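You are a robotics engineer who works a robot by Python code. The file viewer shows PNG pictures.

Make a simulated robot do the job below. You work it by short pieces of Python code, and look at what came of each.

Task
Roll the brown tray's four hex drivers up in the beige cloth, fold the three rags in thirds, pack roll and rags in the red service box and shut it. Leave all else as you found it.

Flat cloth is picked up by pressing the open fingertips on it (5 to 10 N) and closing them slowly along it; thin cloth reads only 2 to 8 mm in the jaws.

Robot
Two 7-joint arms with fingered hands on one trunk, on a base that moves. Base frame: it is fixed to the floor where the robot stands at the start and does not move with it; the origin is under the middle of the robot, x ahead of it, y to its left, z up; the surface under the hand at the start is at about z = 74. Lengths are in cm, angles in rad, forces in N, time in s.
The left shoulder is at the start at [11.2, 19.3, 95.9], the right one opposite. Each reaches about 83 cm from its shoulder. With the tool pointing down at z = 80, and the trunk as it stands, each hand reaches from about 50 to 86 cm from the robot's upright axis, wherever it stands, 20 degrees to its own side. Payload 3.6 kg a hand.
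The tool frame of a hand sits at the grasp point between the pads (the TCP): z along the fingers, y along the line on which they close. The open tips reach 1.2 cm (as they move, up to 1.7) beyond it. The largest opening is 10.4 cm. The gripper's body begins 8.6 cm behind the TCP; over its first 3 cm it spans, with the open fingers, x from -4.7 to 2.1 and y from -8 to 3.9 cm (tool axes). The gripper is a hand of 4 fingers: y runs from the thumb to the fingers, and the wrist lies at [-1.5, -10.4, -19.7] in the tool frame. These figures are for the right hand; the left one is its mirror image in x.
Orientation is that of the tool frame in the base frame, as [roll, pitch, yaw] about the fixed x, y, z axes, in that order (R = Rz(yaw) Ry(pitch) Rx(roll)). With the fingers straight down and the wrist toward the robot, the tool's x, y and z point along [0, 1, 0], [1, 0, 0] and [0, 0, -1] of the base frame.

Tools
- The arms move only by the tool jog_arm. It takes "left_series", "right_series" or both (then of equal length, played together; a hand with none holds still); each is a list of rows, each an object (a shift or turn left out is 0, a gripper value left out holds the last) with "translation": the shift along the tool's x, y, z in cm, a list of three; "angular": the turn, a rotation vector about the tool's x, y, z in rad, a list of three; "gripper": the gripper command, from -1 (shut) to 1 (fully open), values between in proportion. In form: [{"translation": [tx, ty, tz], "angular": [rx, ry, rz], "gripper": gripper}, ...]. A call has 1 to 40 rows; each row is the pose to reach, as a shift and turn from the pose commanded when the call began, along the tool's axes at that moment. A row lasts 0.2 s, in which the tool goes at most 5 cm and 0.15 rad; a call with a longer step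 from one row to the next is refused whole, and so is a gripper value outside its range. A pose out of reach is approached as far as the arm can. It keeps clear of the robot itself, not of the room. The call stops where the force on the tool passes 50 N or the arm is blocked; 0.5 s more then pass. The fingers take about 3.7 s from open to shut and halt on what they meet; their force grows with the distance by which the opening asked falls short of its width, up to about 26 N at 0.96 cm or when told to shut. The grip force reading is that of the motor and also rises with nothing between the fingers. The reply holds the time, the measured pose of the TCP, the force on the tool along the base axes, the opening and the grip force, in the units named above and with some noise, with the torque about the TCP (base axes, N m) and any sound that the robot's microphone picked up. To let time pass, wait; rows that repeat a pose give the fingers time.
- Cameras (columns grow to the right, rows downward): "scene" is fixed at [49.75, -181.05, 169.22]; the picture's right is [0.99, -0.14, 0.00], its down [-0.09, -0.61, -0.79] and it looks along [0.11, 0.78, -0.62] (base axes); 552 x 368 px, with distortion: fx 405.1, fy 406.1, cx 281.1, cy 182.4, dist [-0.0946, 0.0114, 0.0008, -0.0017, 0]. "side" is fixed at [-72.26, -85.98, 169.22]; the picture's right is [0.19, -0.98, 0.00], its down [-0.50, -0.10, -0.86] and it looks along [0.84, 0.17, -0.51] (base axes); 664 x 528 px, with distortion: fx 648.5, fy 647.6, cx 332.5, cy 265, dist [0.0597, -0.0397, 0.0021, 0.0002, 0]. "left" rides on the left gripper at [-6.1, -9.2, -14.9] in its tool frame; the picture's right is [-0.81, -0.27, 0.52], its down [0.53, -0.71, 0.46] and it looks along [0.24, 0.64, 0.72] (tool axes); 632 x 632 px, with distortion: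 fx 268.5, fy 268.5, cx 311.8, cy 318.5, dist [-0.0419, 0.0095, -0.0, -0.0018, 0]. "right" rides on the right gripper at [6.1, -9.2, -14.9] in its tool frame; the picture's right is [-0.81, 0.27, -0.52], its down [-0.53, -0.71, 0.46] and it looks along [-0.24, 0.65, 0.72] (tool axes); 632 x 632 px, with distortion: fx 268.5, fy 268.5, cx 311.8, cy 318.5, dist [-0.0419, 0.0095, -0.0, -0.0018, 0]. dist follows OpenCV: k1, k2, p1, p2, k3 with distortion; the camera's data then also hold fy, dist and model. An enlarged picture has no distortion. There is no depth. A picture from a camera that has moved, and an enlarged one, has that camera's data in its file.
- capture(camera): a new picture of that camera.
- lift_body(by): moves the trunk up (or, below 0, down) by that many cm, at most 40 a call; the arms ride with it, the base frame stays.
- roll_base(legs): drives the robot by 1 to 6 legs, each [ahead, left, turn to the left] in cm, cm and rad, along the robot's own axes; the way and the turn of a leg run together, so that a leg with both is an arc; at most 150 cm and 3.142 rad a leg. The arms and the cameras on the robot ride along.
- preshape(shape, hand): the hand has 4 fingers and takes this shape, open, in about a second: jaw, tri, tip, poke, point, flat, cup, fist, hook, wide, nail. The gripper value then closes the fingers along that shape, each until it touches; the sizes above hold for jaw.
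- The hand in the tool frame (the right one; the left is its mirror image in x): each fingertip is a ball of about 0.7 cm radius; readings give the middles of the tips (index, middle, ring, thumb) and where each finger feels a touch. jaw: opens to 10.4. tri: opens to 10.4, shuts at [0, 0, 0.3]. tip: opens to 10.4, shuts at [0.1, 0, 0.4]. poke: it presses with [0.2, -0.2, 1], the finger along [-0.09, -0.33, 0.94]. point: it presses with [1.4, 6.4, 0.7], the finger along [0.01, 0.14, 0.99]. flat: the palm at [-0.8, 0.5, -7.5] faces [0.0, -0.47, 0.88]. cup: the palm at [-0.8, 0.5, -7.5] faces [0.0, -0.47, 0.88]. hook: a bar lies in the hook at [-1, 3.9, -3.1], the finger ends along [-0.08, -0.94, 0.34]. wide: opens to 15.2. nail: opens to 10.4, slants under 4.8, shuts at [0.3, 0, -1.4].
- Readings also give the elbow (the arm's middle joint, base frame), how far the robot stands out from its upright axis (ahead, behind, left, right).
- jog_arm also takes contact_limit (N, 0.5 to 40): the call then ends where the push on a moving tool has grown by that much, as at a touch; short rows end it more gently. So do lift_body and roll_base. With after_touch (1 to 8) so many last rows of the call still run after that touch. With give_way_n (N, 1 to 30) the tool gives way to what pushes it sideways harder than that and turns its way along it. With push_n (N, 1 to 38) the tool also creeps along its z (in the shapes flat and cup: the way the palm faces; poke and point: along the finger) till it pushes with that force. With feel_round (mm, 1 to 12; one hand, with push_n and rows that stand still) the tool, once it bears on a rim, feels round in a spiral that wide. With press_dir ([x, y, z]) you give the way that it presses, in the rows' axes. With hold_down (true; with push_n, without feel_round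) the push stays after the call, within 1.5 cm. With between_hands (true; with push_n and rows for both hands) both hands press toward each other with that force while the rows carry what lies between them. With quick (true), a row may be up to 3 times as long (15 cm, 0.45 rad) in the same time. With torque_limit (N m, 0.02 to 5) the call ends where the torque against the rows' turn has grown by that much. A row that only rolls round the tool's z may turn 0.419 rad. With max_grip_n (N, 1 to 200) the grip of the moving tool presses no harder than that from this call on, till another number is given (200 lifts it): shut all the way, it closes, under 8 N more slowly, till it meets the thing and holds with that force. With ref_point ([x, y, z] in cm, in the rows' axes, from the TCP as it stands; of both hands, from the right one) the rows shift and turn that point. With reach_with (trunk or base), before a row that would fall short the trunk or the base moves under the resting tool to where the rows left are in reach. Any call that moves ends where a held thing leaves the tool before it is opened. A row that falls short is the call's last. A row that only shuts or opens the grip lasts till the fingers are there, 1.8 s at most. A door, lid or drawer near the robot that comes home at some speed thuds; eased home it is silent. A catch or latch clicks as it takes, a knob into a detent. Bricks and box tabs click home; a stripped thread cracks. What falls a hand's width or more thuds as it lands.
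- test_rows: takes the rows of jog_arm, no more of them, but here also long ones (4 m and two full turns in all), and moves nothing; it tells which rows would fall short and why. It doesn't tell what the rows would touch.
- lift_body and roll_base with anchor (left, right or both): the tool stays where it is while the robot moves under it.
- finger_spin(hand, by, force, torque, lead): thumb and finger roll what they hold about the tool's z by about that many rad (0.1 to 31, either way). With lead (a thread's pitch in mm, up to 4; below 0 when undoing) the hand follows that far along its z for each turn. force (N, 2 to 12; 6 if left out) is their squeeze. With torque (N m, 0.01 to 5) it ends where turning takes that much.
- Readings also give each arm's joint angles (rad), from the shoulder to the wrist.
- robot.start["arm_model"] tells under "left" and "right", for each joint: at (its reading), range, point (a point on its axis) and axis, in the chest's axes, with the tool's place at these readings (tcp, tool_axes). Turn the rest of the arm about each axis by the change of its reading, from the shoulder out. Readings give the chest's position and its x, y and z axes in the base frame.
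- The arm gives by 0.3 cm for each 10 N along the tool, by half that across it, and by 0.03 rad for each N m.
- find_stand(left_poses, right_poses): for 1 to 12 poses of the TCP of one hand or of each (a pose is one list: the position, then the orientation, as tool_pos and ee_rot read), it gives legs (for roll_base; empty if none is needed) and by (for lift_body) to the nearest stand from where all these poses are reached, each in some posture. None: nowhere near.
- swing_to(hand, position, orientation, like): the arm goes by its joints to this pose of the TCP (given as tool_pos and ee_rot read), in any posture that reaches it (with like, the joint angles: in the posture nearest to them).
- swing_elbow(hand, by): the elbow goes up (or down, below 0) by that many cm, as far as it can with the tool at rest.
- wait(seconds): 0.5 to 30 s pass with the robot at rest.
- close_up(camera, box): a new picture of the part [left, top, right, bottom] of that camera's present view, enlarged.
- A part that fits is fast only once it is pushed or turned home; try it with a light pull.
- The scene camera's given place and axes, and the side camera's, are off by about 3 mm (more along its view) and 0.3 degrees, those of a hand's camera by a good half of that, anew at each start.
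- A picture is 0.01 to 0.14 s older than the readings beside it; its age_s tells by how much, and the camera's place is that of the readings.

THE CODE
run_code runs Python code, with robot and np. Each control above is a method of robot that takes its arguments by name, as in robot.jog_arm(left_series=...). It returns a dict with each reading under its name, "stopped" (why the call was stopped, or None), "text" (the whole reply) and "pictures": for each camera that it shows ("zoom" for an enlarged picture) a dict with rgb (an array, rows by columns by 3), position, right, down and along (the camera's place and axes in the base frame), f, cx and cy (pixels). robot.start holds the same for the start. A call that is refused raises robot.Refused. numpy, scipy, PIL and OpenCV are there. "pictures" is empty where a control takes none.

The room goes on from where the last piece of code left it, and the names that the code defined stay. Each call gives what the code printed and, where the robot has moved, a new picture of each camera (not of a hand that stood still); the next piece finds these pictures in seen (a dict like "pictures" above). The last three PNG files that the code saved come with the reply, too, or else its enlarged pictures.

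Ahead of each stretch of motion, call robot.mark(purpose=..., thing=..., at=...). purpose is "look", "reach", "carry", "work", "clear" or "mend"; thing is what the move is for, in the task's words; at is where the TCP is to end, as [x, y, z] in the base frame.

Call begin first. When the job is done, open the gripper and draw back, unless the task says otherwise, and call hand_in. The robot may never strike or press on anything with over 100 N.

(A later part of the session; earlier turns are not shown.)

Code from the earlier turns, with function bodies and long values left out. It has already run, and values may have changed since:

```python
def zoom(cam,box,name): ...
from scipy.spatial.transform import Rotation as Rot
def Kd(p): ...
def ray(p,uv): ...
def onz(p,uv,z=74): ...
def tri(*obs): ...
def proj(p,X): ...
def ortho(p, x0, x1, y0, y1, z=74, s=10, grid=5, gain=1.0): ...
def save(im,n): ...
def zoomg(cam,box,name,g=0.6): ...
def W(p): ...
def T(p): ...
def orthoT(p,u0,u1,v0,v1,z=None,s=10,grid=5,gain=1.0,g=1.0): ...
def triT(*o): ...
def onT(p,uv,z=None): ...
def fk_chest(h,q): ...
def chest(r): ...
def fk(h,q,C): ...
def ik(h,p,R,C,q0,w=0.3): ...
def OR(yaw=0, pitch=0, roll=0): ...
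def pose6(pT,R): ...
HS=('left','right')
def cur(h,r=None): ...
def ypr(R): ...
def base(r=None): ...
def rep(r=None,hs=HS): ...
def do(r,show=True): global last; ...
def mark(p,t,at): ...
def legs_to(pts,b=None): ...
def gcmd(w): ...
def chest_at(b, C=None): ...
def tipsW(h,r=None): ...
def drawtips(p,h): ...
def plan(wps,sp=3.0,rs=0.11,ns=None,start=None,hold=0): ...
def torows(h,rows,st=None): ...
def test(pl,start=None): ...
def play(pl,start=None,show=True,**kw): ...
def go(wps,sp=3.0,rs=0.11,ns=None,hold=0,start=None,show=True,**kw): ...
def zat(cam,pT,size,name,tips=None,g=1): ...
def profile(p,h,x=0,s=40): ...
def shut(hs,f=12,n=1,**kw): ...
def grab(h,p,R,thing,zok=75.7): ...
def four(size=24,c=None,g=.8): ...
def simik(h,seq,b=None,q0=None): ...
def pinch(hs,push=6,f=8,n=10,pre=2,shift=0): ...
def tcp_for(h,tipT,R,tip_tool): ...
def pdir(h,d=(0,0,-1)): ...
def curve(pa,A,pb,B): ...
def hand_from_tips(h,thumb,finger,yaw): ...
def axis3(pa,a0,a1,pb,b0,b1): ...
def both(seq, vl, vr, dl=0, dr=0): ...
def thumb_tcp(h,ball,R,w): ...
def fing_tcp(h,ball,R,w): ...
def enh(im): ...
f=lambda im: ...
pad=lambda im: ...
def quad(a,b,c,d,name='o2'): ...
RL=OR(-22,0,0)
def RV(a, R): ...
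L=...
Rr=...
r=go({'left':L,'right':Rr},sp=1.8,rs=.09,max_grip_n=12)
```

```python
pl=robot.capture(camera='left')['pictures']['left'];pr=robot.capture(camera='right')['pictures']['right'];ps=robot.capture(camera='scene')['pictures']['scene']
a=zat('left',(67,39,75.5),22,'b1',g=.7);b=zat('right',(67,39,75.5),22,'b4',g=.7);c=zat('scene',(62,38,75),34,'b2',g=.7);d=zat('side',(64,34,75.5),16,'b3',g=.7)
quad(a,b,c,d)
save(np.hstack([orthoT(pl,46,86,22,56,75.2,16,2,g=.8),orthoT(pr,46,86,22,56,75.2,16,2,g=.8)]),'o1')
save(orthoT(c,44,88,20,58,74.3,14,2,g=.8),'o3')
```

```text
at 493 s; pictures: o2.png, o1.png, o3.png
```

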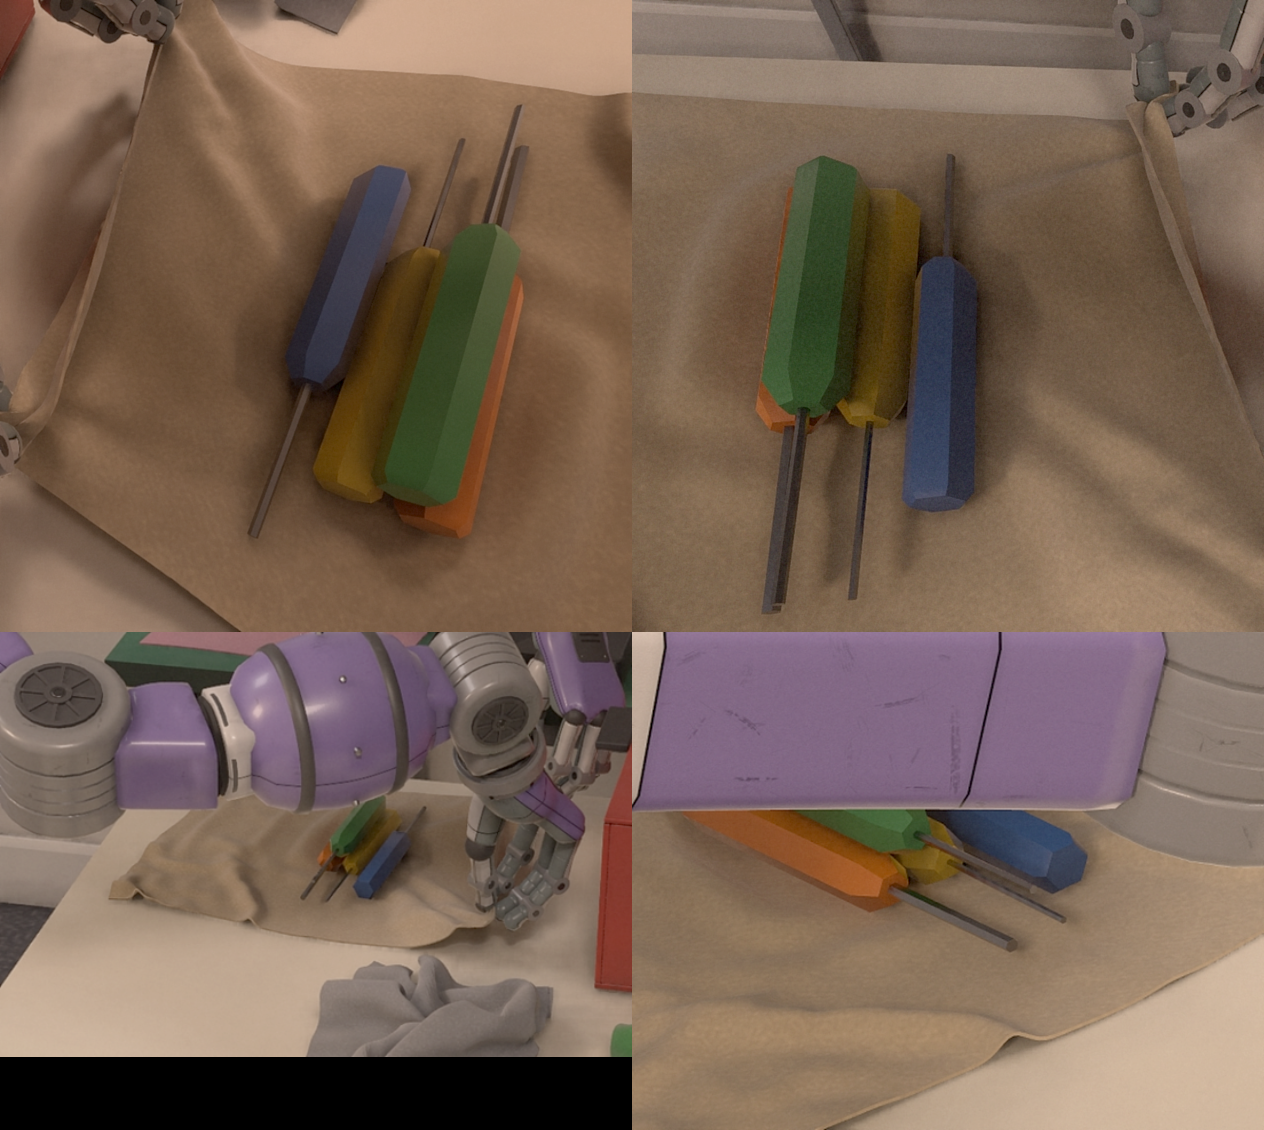

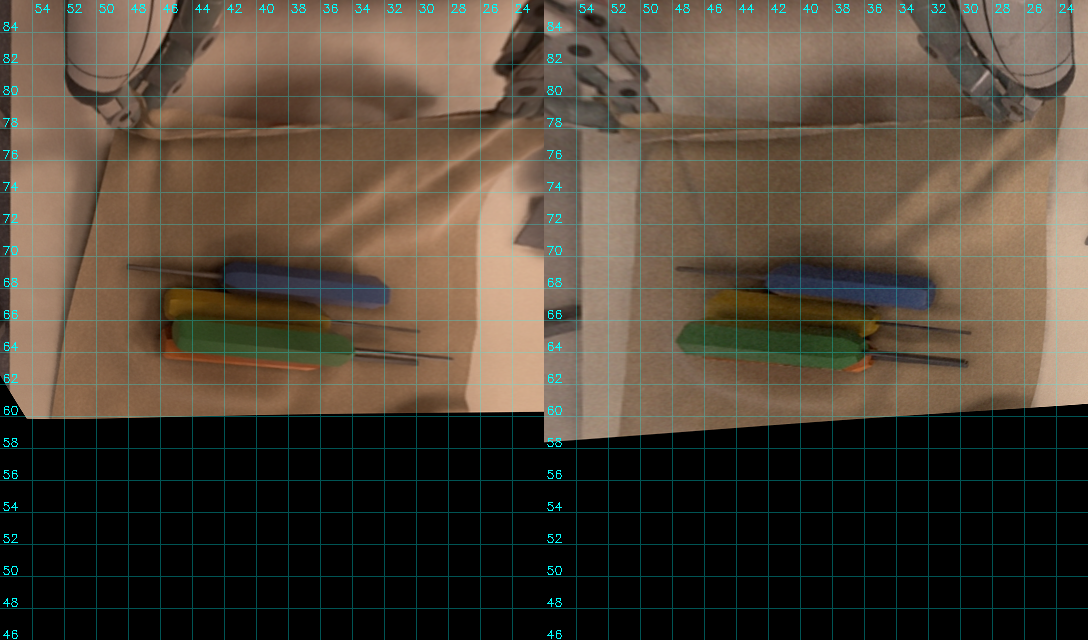

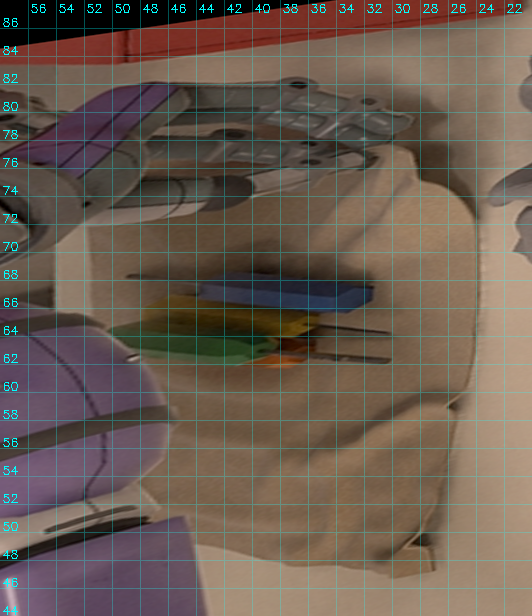

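```python
L=[([75.5,48.6,81.2],RV(15,OR(-42,0)),0),([70.3,48.8,83],RV(5,OR(-38,0)),0),([65.6,49.0,81.9],RV(-6,OR(-34,0)),0),([63.4,49.2,79.6],RV(-16,OR(-32,0)),0),([63.3,49.3,76.7],RV(-22,OR(-32,0)),0)]
Rr=[([75.2,26.4,81.8],RV(15,OR(50,0)),0),([69.2,26.6,83.7],RV(5,OR(52,0)),0),([64.0,26.9,82.3],RV(-5,OR(55,0)),0),([61.6,27.1,79.6],RV(-12,OR(58,0)),0),([61.4,27.2,76.3],RV(-18,OR(58,0)),0)]
simik('left',[(a,b) for a,b,c in L]);simik('right',[(a,b) for a,b,c in Rr])
```

```text
l [75.5 48.6 81.2] [-43. -11. -10.] q [ 1.72  0.64 -1.02  1.55  1.33 -1.36  0.09] err 0.0 0.00 elb [52. 74. 96.] wr [ 74.  57. 102.]
  l [70.3 48.8 83. ] [-38.  -4.  -3.] q [ 1.62  0.81 -0.98  1.99  1.13 -1.31  0.38] err 0.0 0.00 elb [48. 79. 96.] wr [ 65.  56. 103.]
  l [65.6 49.  81.9] [-34.   5.   3.] q [ 1.45  0.94 -0.97  2.33  0.79 -1.26  0.63] err 0.0 0.00 elb [44. 82. 94.] wr [ 56.  56. 101.]
  l [63.4 49.2 79.6] [-33.  14.   9.] q [ 1.25  1.   -1.    2.48  0.39 -1.19  0.76] err 0.0 0.00 elb [40. 83. 92.] wr [50. 56. 96.]
  l [63.3 49.3 76.7] [-34.  19.  12.] q [ 1.1   1.01 -1.04  2.46  0.1  -1.08  0.81] err 0.0 0.00 elb [38. 83. 91.] wr [48. 56. 92.]
  r [75.2 26.4 81.8] [ 51. -10.  12.] q [ 1.8   0.7  -1.12  1.5   1.53 -1.3  -0.12] err 0.0 0.00 elb [51.  1. 98.] wr [ 75.  17. 102.]
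  r [69.2 26.6 83.7] [52. -3.  4.] q [ 1.73  0.91 -1.09  1.95  1.4  -1.18  0.06] err 0.0 0.00 elb [47. -4. 98.] wr [ 66.  17. 104.]
  r [64.  26.9 82.3] [55.  3. -4.] q [ 1.6   1.07 -1.09  2.27  1.17 -1.03  0.17] err 0.0 0.00 elb [42. -7. 98.] wr [ 58.  17. 102.]
  r [61.6 27.1 79.6] [ 59.   6. -10.] q [ 1.46  1.14 -1.12  2.39  0.92 -0.91  0.2 ] err 0.0 0.00 elb [40. -8. 97.] wr [53. 17. 98.]
  r [61.4 27.2 76.3] [ 59.   9. -15.] q [ 1.31  1.15 -1.14  2.4   0.62 -0.81  0.26] err 0.0 0.00 elb [38. -8. 96.] wr [51. 18. 94.]
at 493 s; pictures: none, as the robot has not moved
```

```python
L=[([75.5,48.5,81.2],RV(15,OR(-45,0)),0),([70.3,48.7,83],RV(5,OR(-44,0)),0),([65.6,48.9,81.9],RV(-6,OR(-43,0)),0),([63.4,49.1,79.6],RV(-15,OR(-42,0)),0),([63.3,49.2,76.8],RV(-20,OR(-42,0)),0)]
Rr=[([75.2,26.4,81.8],RV(15,OR(50,0)),0),([69.2,26.7,83.7],RV(5,OR(52,0)),0),([64.0,27.0,82.3],RV(-5,OR(55,0)),0),([61.6,27.2,79.6],RV(-12,OR(58,0)),0),([61.4,27.3,76.4],RV(-18,OR(58,0)),0)]
mark('work','beige cloth',L[-1][0])
r=go({'left':L,'right':Rr},sp=1.7,rs=.09,max_grip_n=12)
quad(zat('left',(63,44,76),20,'b1',g=.7),zat('right',(62,32,76),20,'b4',g=.7),zat('scene',(64,36,75.5),24,'b2',g=.7),zat('side',(62,36,76),26,'b3',g=.7))
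```

```text
t 496.8 stopped: None | base [18.52 38.73 -0.11] chest z 107.53
  l [63.29 49.21 76.91] ypr [-43.7  14.4  13.7] w 0.71 gf 11.7 F [-0.05 -1.3   0.2 ] elb [39. 84. 93.] q [ 1.22  1.06 -1.08  2.43  0.32 -0.98  0.62]
  r [61.34 27.34 76.37] ypr [ 59.3   9.4 -15.3] w 0.52 gf 12.1 F [0.67 0.78 0.5 ] elb [38. -8. 96.] q [ 1.33  1.15 -1.16  2.4   0.62 -0.81  0.27]
  > ["left joints allow a turn about the tool's z of: [4.712, -2.269]", "right joints allow a turn about the tool's z of: [0.524, -4.538]"]
at 497 s; pictures: scene, right, left, side, o2.png
```

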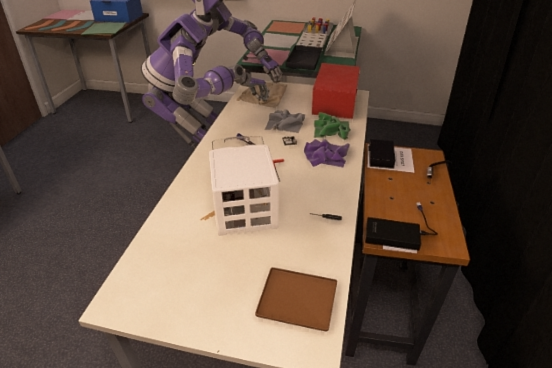

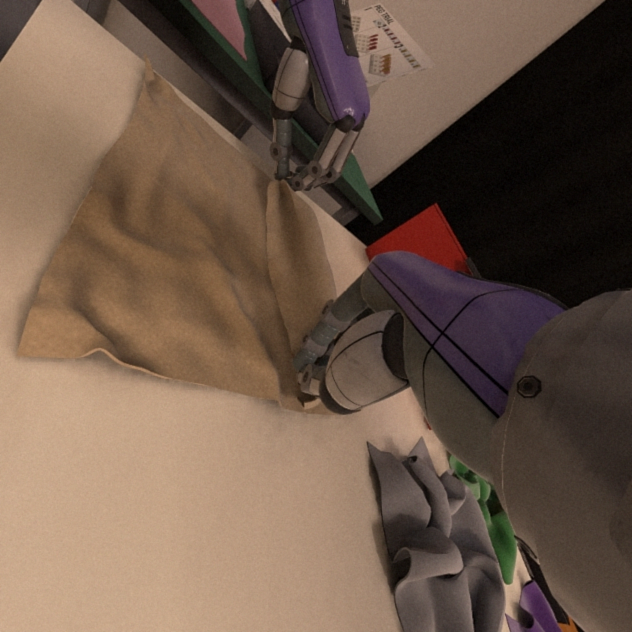

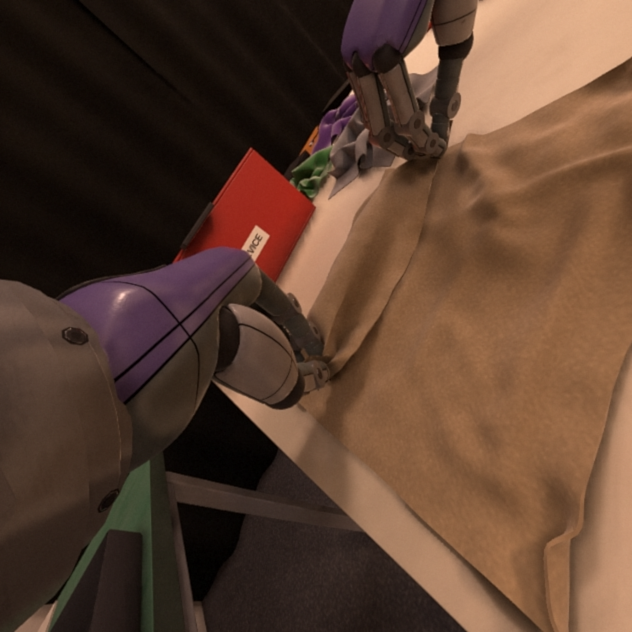

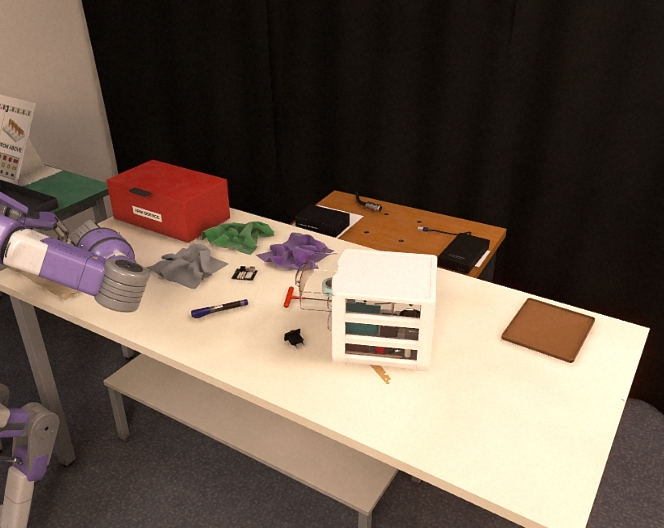

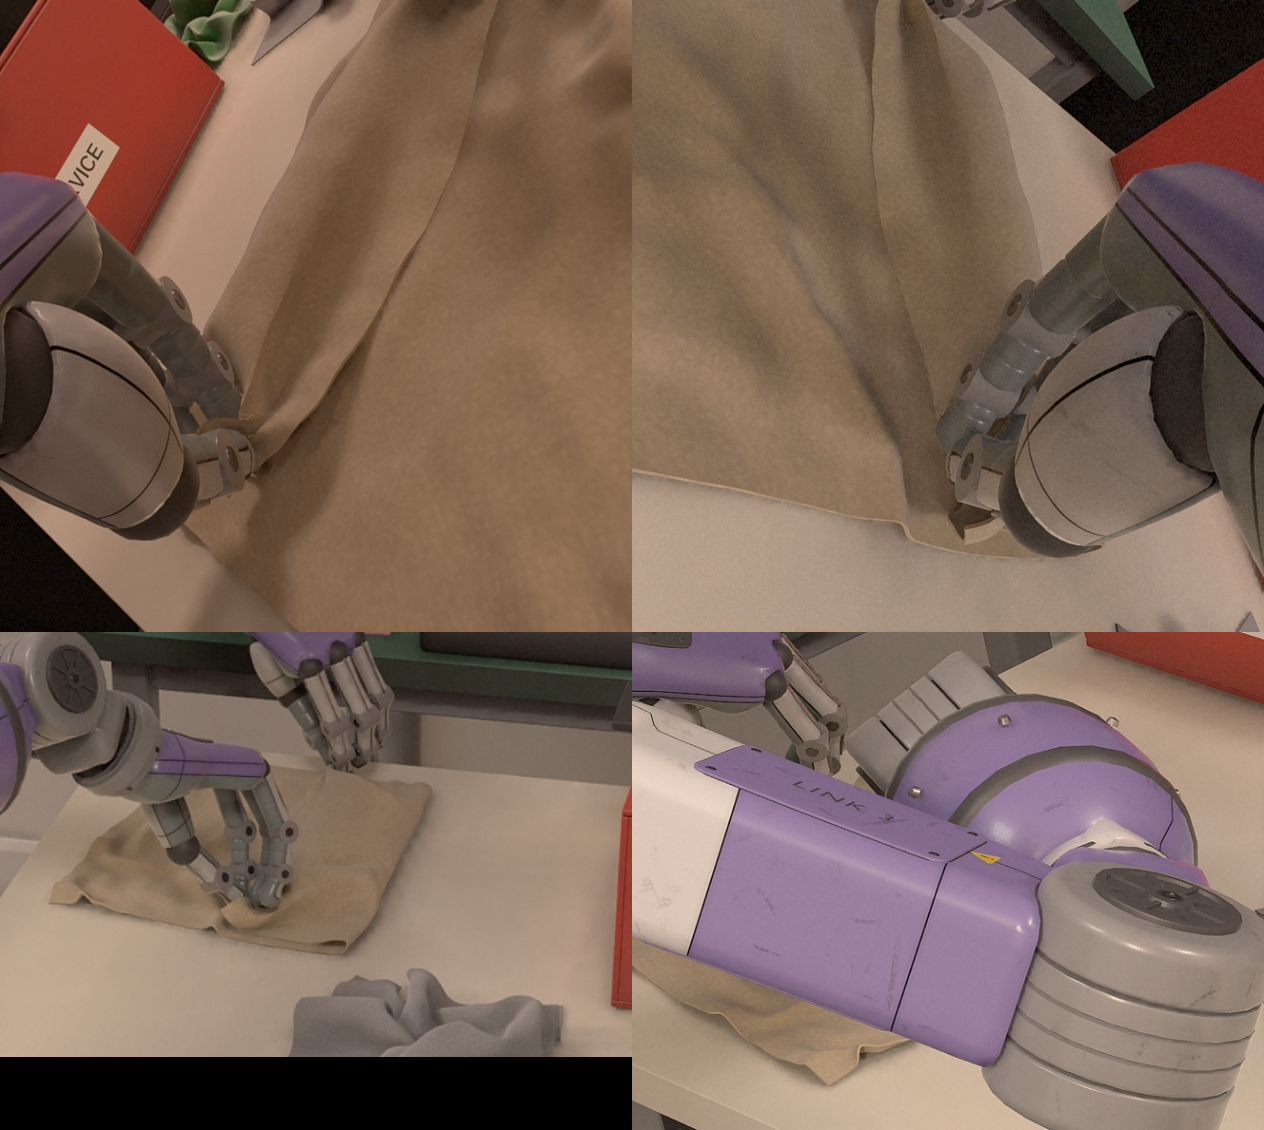

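```python
pl=robot.capture(camera='left')['pictures']['left'];pr=robot.capture(camera='right')['pictures']['right']
save(np.hstack([orthoT(pl,44,76,22,56,74.3,18,2,g=.8),orthoT(pr,44,76,22,56,74.3,18,2,g=.8)]),'o1')
quad(zat('left',(50.5,50,74.5),12,'b1',g=.7),zat('right',(51,28,74.5),12,'b4',g=.7),zat('right',(50,50,74.5),12,'b2',g=.7),zat('side',(51,28,74.5),12,'b3',g=.7))
```

```text
at 497 s; pictures: o1.png, o2.png
```

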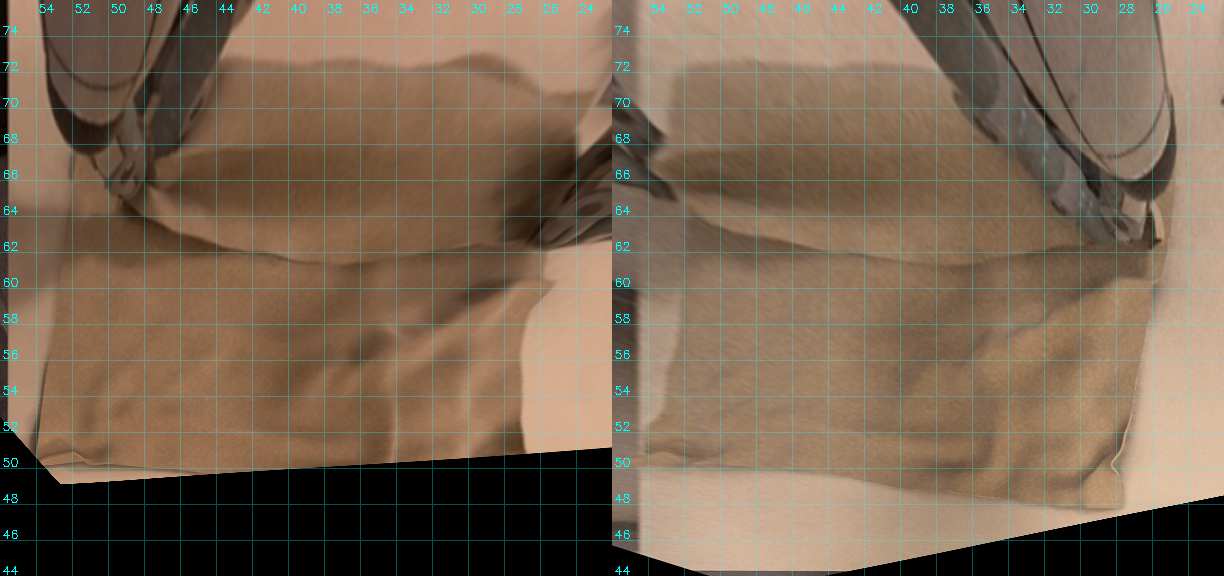

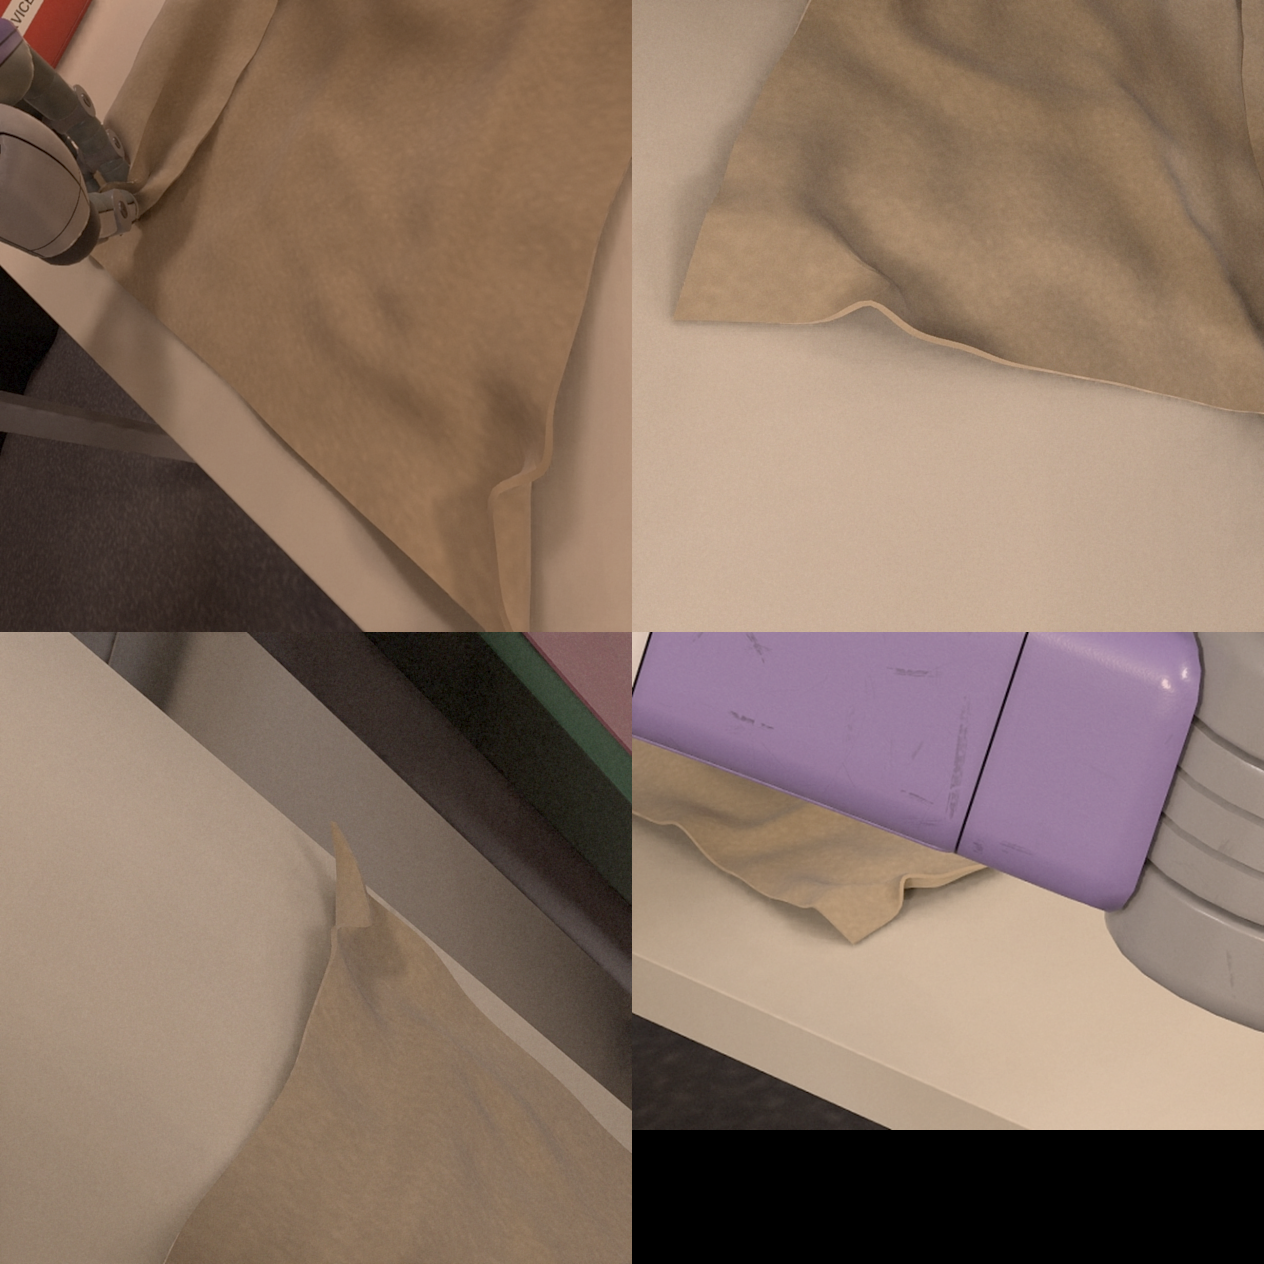

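```python
simik('left',[([62,50.5,80.5],OR(-55,10,8)),([56,50,81],OR(-80,0,0)),([52.0,49.5,78],OR(-90)),([52.0,49.5,75.3],OR(-90)),([52,47.6,75.3],OR(-90)),([55,47.6,83],OR(-90,0,-5)),([63,47.6,87],OR(-90,0,-15)),([72.5,47.2,77],OR(-90,0,-30))])
simik('right',[([60,26.5,80.5],OR(68,6,-8)),([54,29,81],OR(85,0,0)),([49.9,31.7,78],OR(90)),([49.9,31.7,75.3],OR(90)),([49.9,33.6,75.3],OR(90)),([53.5,33.6,83],OR(90,0,5)),([62,33.6,87],OR(90,0,15)),([71.5,33.2,77],OR(90,0,30))])
```

```text
l [62.  50.5 80.5] [-55.  10.   8.] q [ 1.39  1.19 -1.04  2.4   0.92 -0.84  0.25] err 0.0 0.00 elb [38. 86. 98.] wr [53. 61. 98.]
  l [56 50 81] [-80.  -0.   0.] q [ 1.49  1.13 -1.02  2.33  1.51 -1.08 -0.32] err 0.0 0.00 elb [40. 85. 98.] wr [ 56.  61. 101.]
  l [52.  49.5 78. ] [-90.  -0.   0.] q [ 1.41  1.15 -1.07  2.38  1.5  -1.05 -0.49] err 0.0 0.00 elb [39. 85. 97.] wr [53. 60. 98.]
  l [52.  49.5 75.3] [-90.  -0.   0.] q [ 1.36  1.13 -1.11  2.35  1.44 -1.   -0.52] err 0.0 0.00 elb [39. 85. 96.] wr [53. 60. 95.]
  l [52.  47.6 75.3] [-90.  -0.   0.] q [ 1.37  1.07 -1.13  2.35  1.38 -1.03 -0.45] err 0.0 0.00 elb [40. 84. 95.] wr [54. 58. 95.]
  l [55.  47.6 83. ] [-90.  -0.  -5.] q [ 1.58  1.   -1.02  2.25  1.68 -1.23 -0.42] err 0.0 0.00 elb [44. 83. 97.] wr [ 58.  58. 103.]
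  l [63.  47.6 87. ] [-90.  -0. -15.] q [ 1.74  0.77 -1.    1.78  1.89 -1.48 -0.53] err 0.0 0.00 elb [50. 78. 98.] wr [ 70.  58. 106.]
  l [72.5 47.2 77. ] [-90.  -0. -30.] q [ 1.78  0.33 -1.1   0.77  1.87 -1.7  -1.  ] err 0.0 0.00 elb [56. 65. 96.] wr [84. 58. 93.]
  r [60.  26.5 80.5] [68.  6. -8.] q [ 1.48  1.2  -1.1   2.37  1.21 -0.85 -0.11] err 0.0 0.00 elb [39. -9. 99.] wr [54. 15. 99.]
  r [54 29 81] [85. -0.  0.] q [ 1.57  1.09 -1.12  2.38  1.51 -1.07 -0.32] err 0.0 0.00 elb [42. -7. 98.] wr [ 55.  18. 101.]
  r [49.9 31.7 78. ] [90. -0.  0.] q [ 1.49  1.03 -1.2   2.46  1.34 -1.06 -0.27] err 0.0 0.00 elb [42. -6. 96.] wr [51. 21. 98.]
  r [49.9 31.7 75.3] [90. -0.  0.] q [ 1.43  1.02 -1.24  2.42  1.27 -1.01 -0.31] err 0.0 0.00 elb [42. -6. 95.] wr [51. 21. 95.]
  r [49.9 33.6 75.3] [90. -0.  0.] q [ 1.44  0.95 -1.25  2.41  1.22 -1.04 -0.24] err 0.0 0.00 elb [43. -4. 93.] wr [51. 23. 95.]
  r [53.5 33.6 83. ] [90. -0.  5.] q [ 1.64  0.89 -1.11  2.3   1.58 -1.2  -0.25] err 0.0 0.00 elb [47. -3. 96.] wr [ 57.  23. 103.]
  r [62.  33.6 87. ] [90. -0. 15.] q [ 1.77  0.69 -1.05  1.82  1.85 -1.42 -0.43] err 0.0 0.00 elb [51.  1. 98.] wr [ 69.  23. 106.]
  r [71.5 33.2 77. ] [90. -0. 30.] q [ 1.77  0.31 -1.12  0.86  1.88 -1.64 -0.91] err 0.0 0.00 elb [56. 12. 95.] wr [83. 23. 93.]
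at 497 s; pictures: none, as the robot has not moved
```

```python
pl_,Rl_=cur('left');pr_,Rr_=cur('right')
yl=T(Rl_[:,1]);yr=T(Rr_[:,1]);print(yl,yr)
yl[2]=0;yr[2]=0
mark('clear','beige cloth',pl_-yl*1.0+[0,0,3.5])
r=go({'left':[(pl_-yl*1.0+[0,0,.3],Rl_,2.6),(pl_-yl*1.6+[0,0,3.8],OR(-55,10,8),3.6)],'right':[(pr_-yr*1.0+[0,0,.4],Rr_,2.6),(pr_-yr*1.6+[0,0,4.2],OR(68,6,-8),3.6)]},ns=[5,4])
if not r['stopped']:
    mark('reach','beige cloth',[52.1,49.5,78.2])
    r=go({'left':[([56.5,50.2,81],OR(-80,2,2),4.4),([52.1,49.5,78.2],OR(-90),4.65)],'right':[([54.5,29,81],OR(84,0,-2),4.4),([50.0,31.7,78.2],OR(90),4.65)]},sp=2.5)
pl=robot.capture(camera='left')['pictures']['left'];pr=robot.capture(camera='right')['pictures']['right']
save(np.hstack([orthoT(pl,44,76,22,56,74.3,18,2,g=.8),orthoT(pr,44,76,22,56,74.3,18,2,g=.8)]),'o1')
quad(zat('left',(51,51,74.5),14,'b1',g=.7),zat('right',(50,30,74.5),14,'b4',g=.7),zat('left',(64,38,75),30,'b2',g=.7),zat('scene',(64,36,75.5),22,'b3',g=.7))
```

```text
[ 0.7  -0.67  0.25] [0.5  0.85 0.16]
t 499.2 stopped: None | base [18.52 38.73 -0.11] chest z 107.52
  l [62.14 50.31 80.71] ypr [-54.7  10.    8.1] w 3.46 gf 0.1 F [ 0.1  -1.14 -0.2 ] elb [39. 86. 98.] q [ 1.44  1.19 -1.08  2.4   0.91 -0.84  0.27]
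  r [60.55 26.   80.64] ypr [68.   6.1 -7.9] w 3.62 gf 0.0 F [0.49 0.4  0.5 ] elb [ 39.  -9. 100.] q [ 1.54  1.22 -1.15  2.34  1.25 -0.82 -0.13]
  > ["left joints allow a turn about the tool's z of: [3.84, -0.349]", "right joints allow a turn about the tool's z of: [0.524, -3.665]"]
t 501.4 stopped: None | base [18.52 38.73 -0.11] chest z 107.5
  l [52.09 49.48 78.23] ypr [-90.2  -0.   -0.1] w 4.48 gf 0.1 F [ 0.21 -0.56 -0.1 ] elb [40. 85. 98.] q [ 1.54  1.17 -1.21  2.38  1.53 -1.   -0.48]
  r [50.02 31.63 78.05] ypr [90.  -0.1 -0.2] w 4.54 gf 0.1 F [0.43 0.27 0.5 ] elb [42. -6. 97.] q [ 1.56  1.04 -1.27  2.46  1.35 -1.02 -0.26]
  > ["left joints allow a turn about the tool's z of: [3.491, -0.349]", "right joints allow a turn about the tool's z of: [0.0, -3.665]"]
at 501 s; pictures: scene, right, left, side, o1.png, o2.png
```

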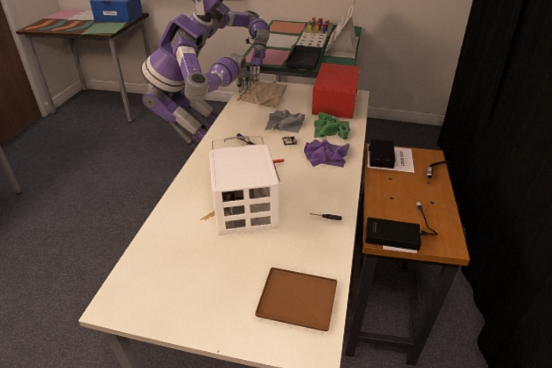

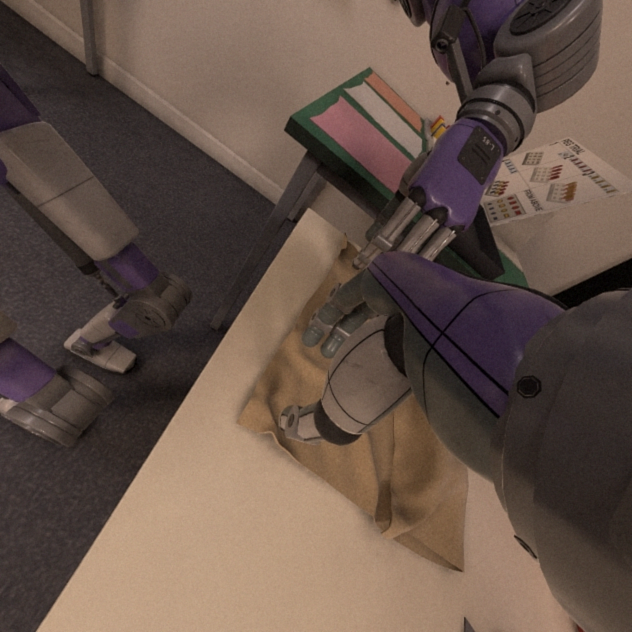

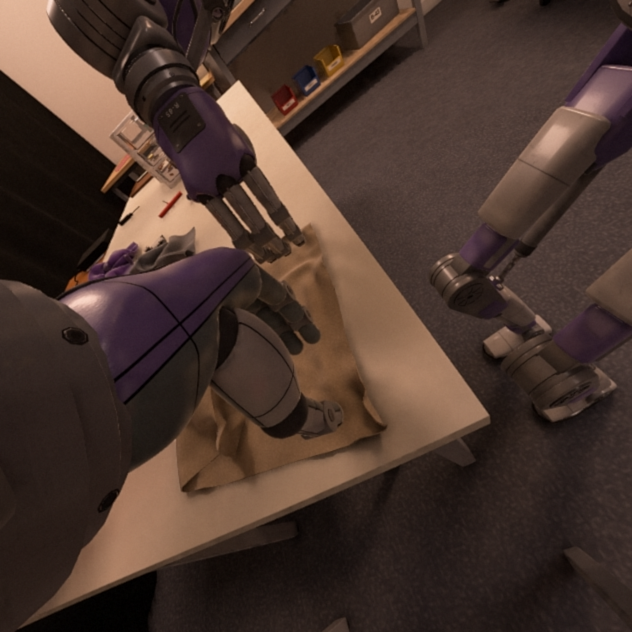

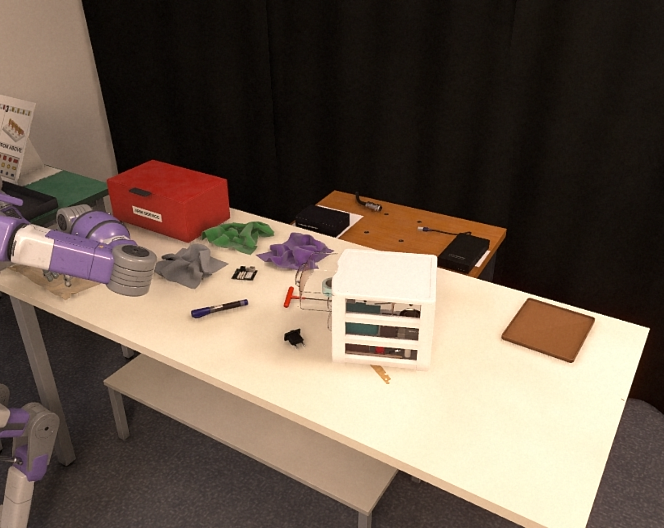

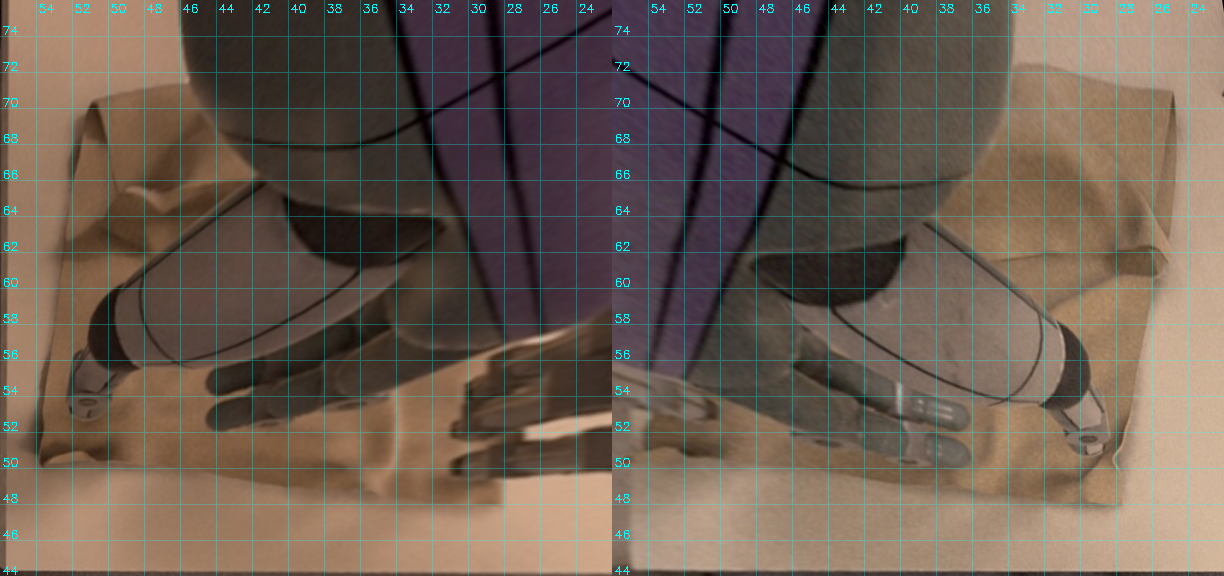

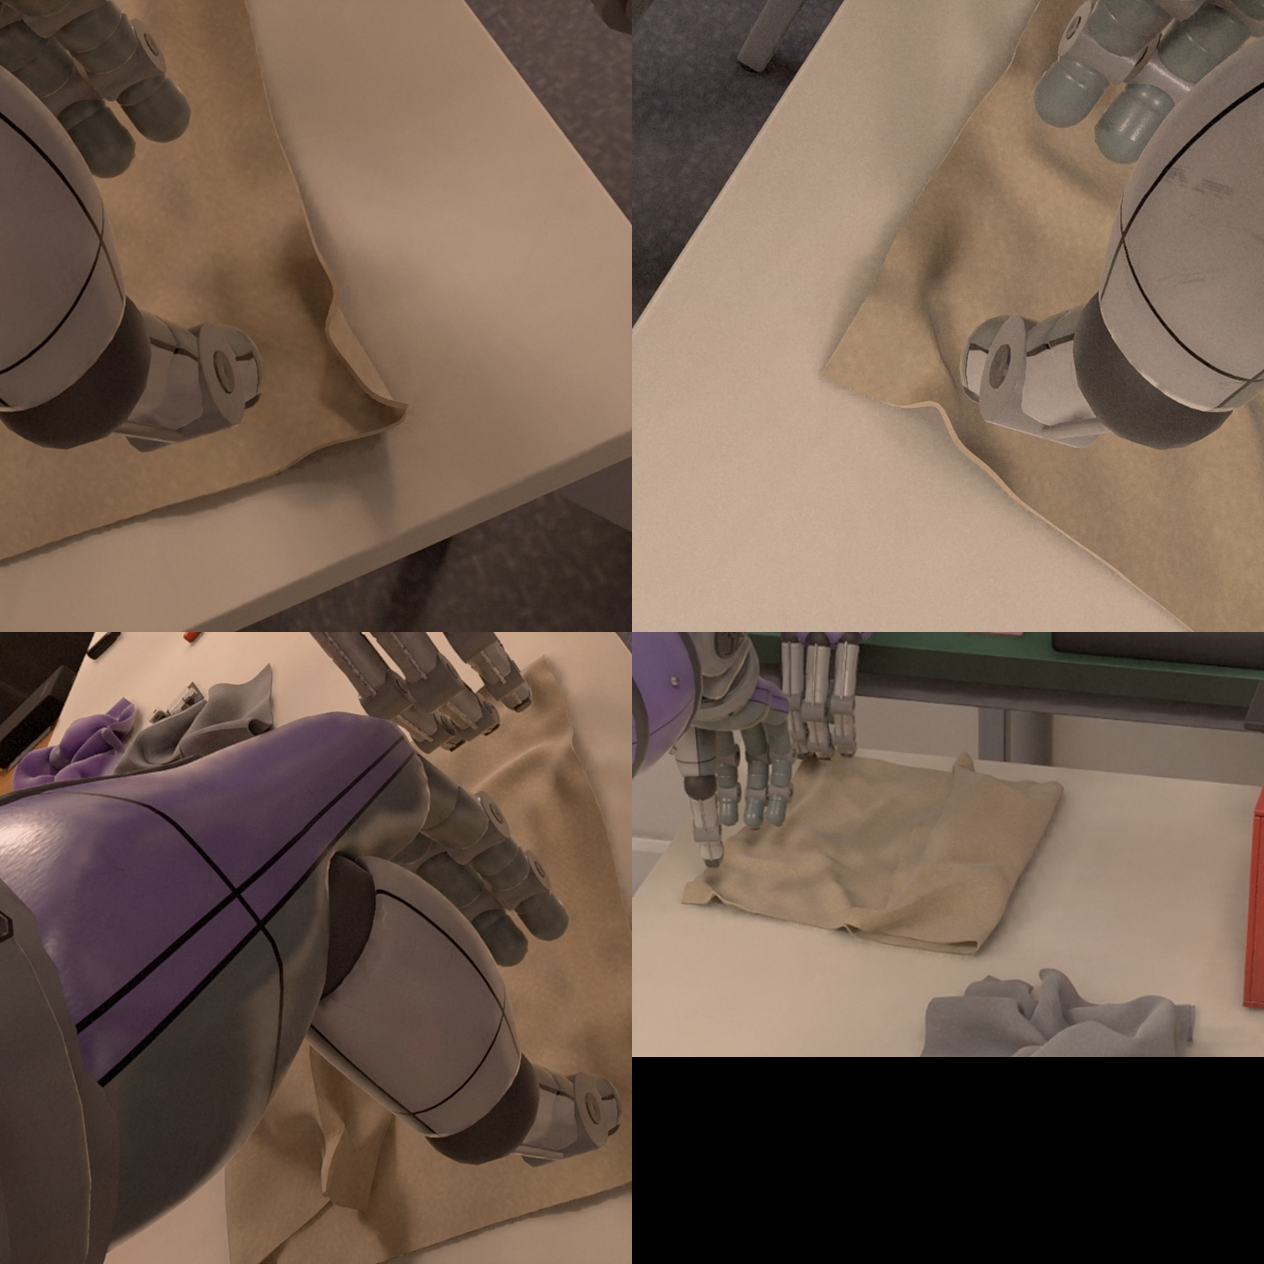

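```python
mark('reach','beige cloth',[51.9,47.6,75.3])
r=go({'left':[([51.9,49.5,75.55],OR(-90),4.65)],'right':[([50.0,31.7,75.55],OR(90),4.65)]},ns=[4],contact_limit=5)
r=pinch(HS,shift=1.9)
pl_,_=cur('left');pr_,_=cur('right')
mark('work','beige cloth',pl_+[.3,0,3])
r=go({'left':[(pl_+[0,0,.5],OR(-90),0),(pl_+[.4,0,3],OR(-90),0)],'right':[(pr_+[0,0,.5],OR(90),0),(pr_+[.4,0,3],OR(90),0)]},ns=[2,3],max_grip_n=12)
quad(zat('left',(52,49,76.5),16,'b1',g=.7),zat('right',(50,32,76.5),16,'b4',g=.7),zat('side',(52,38,76),30,'b2',g=.7),zat('scene',(58,36,75.5),26,'b3',g=.7))
```

```text
t 502.9 stopped: None | base [18.52 38.73 -0.11] chest z 107.5
  l [51.89 49.57 75.54] ypr [-90.1   0.1  -0.1] w 4.49 gf 0.1 F [ 0.14 -0.38  0.  ] elb [40. 85. 97.] q [ 1.48  1.16 -1.24  2.35  1.46 -0.95 -0.52]
  r [50.   31.71 75.54] ypr [90.   0.  -0.2] w 4.54 gf 0.1 F [0.09 0.03 0.4 ] elb [42. -6. 96.] q [ 1.5   1.03 -1.3   2.42  1.28 -0.98 -0.29]
  > ["left joints allow a turn about the tool's z of: [3.84, -0.349]", "right joints allow a turn about the tool's z of: [0.175, -4.014]"]
t 506.0 stopped: None | base [18.52 38.73 -0.11] chest z 107.5
  l [51.94 47.57 75.05] ypr [-90.1   0.3   0. ] w 1.3 gf 8.1 F [ 0.08 -0.5   5.8 ] elb [41. 84. 96.] q [ 1.47  1.09 -1.25  2.35  1.39 -0.96 -0.45]
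  r [49.97 33.71 75.07] ypr [90.   0.2 -0.3] w 1.49 gf 7.8 F [ 0.98 -0.06  5.  ] elb [43. -5. 94.] q [ 1.49  0.96 -1.31  2.41  1.22 -1.   -0.23]
  > ["left joints allow a turn about the tool's z of: [4.014, -0.349]", "right joints allow a turn about the tool's z of: [0.175, -4.189]"]
t 507.5 stopped: None | base [18.52 38.73 -0.11] chest z 107.5
  l [52.32 47.6  77.75] ypr [-90.1   0.1  -0.1] w 0.56 gf 11.9 F [-0.11 -0.57 -0.3 ] elb [41. 84. 97.] q [ 1.52  1.09 -1.2   2.37  1.46 -1.02 -0.41]
  r [50.35 33.66 77.85] ypr [89.9 -0.3  0.4] w 0.74 gf 11.8 F [0.28 0.1  0.1 ] elb [44. -4. 95.] q [ 1.56  0.95 -1.27  2.43  1.31 -1.06 -0.2 ]
  > ["left joints allow a turn about the tool's z of: [3.491, -0.349]", "right joints allow a turn about the tool's z of: [0.175, -3.665]"]
at 508 s; pictures: scene, right, left, side, o2.png
```

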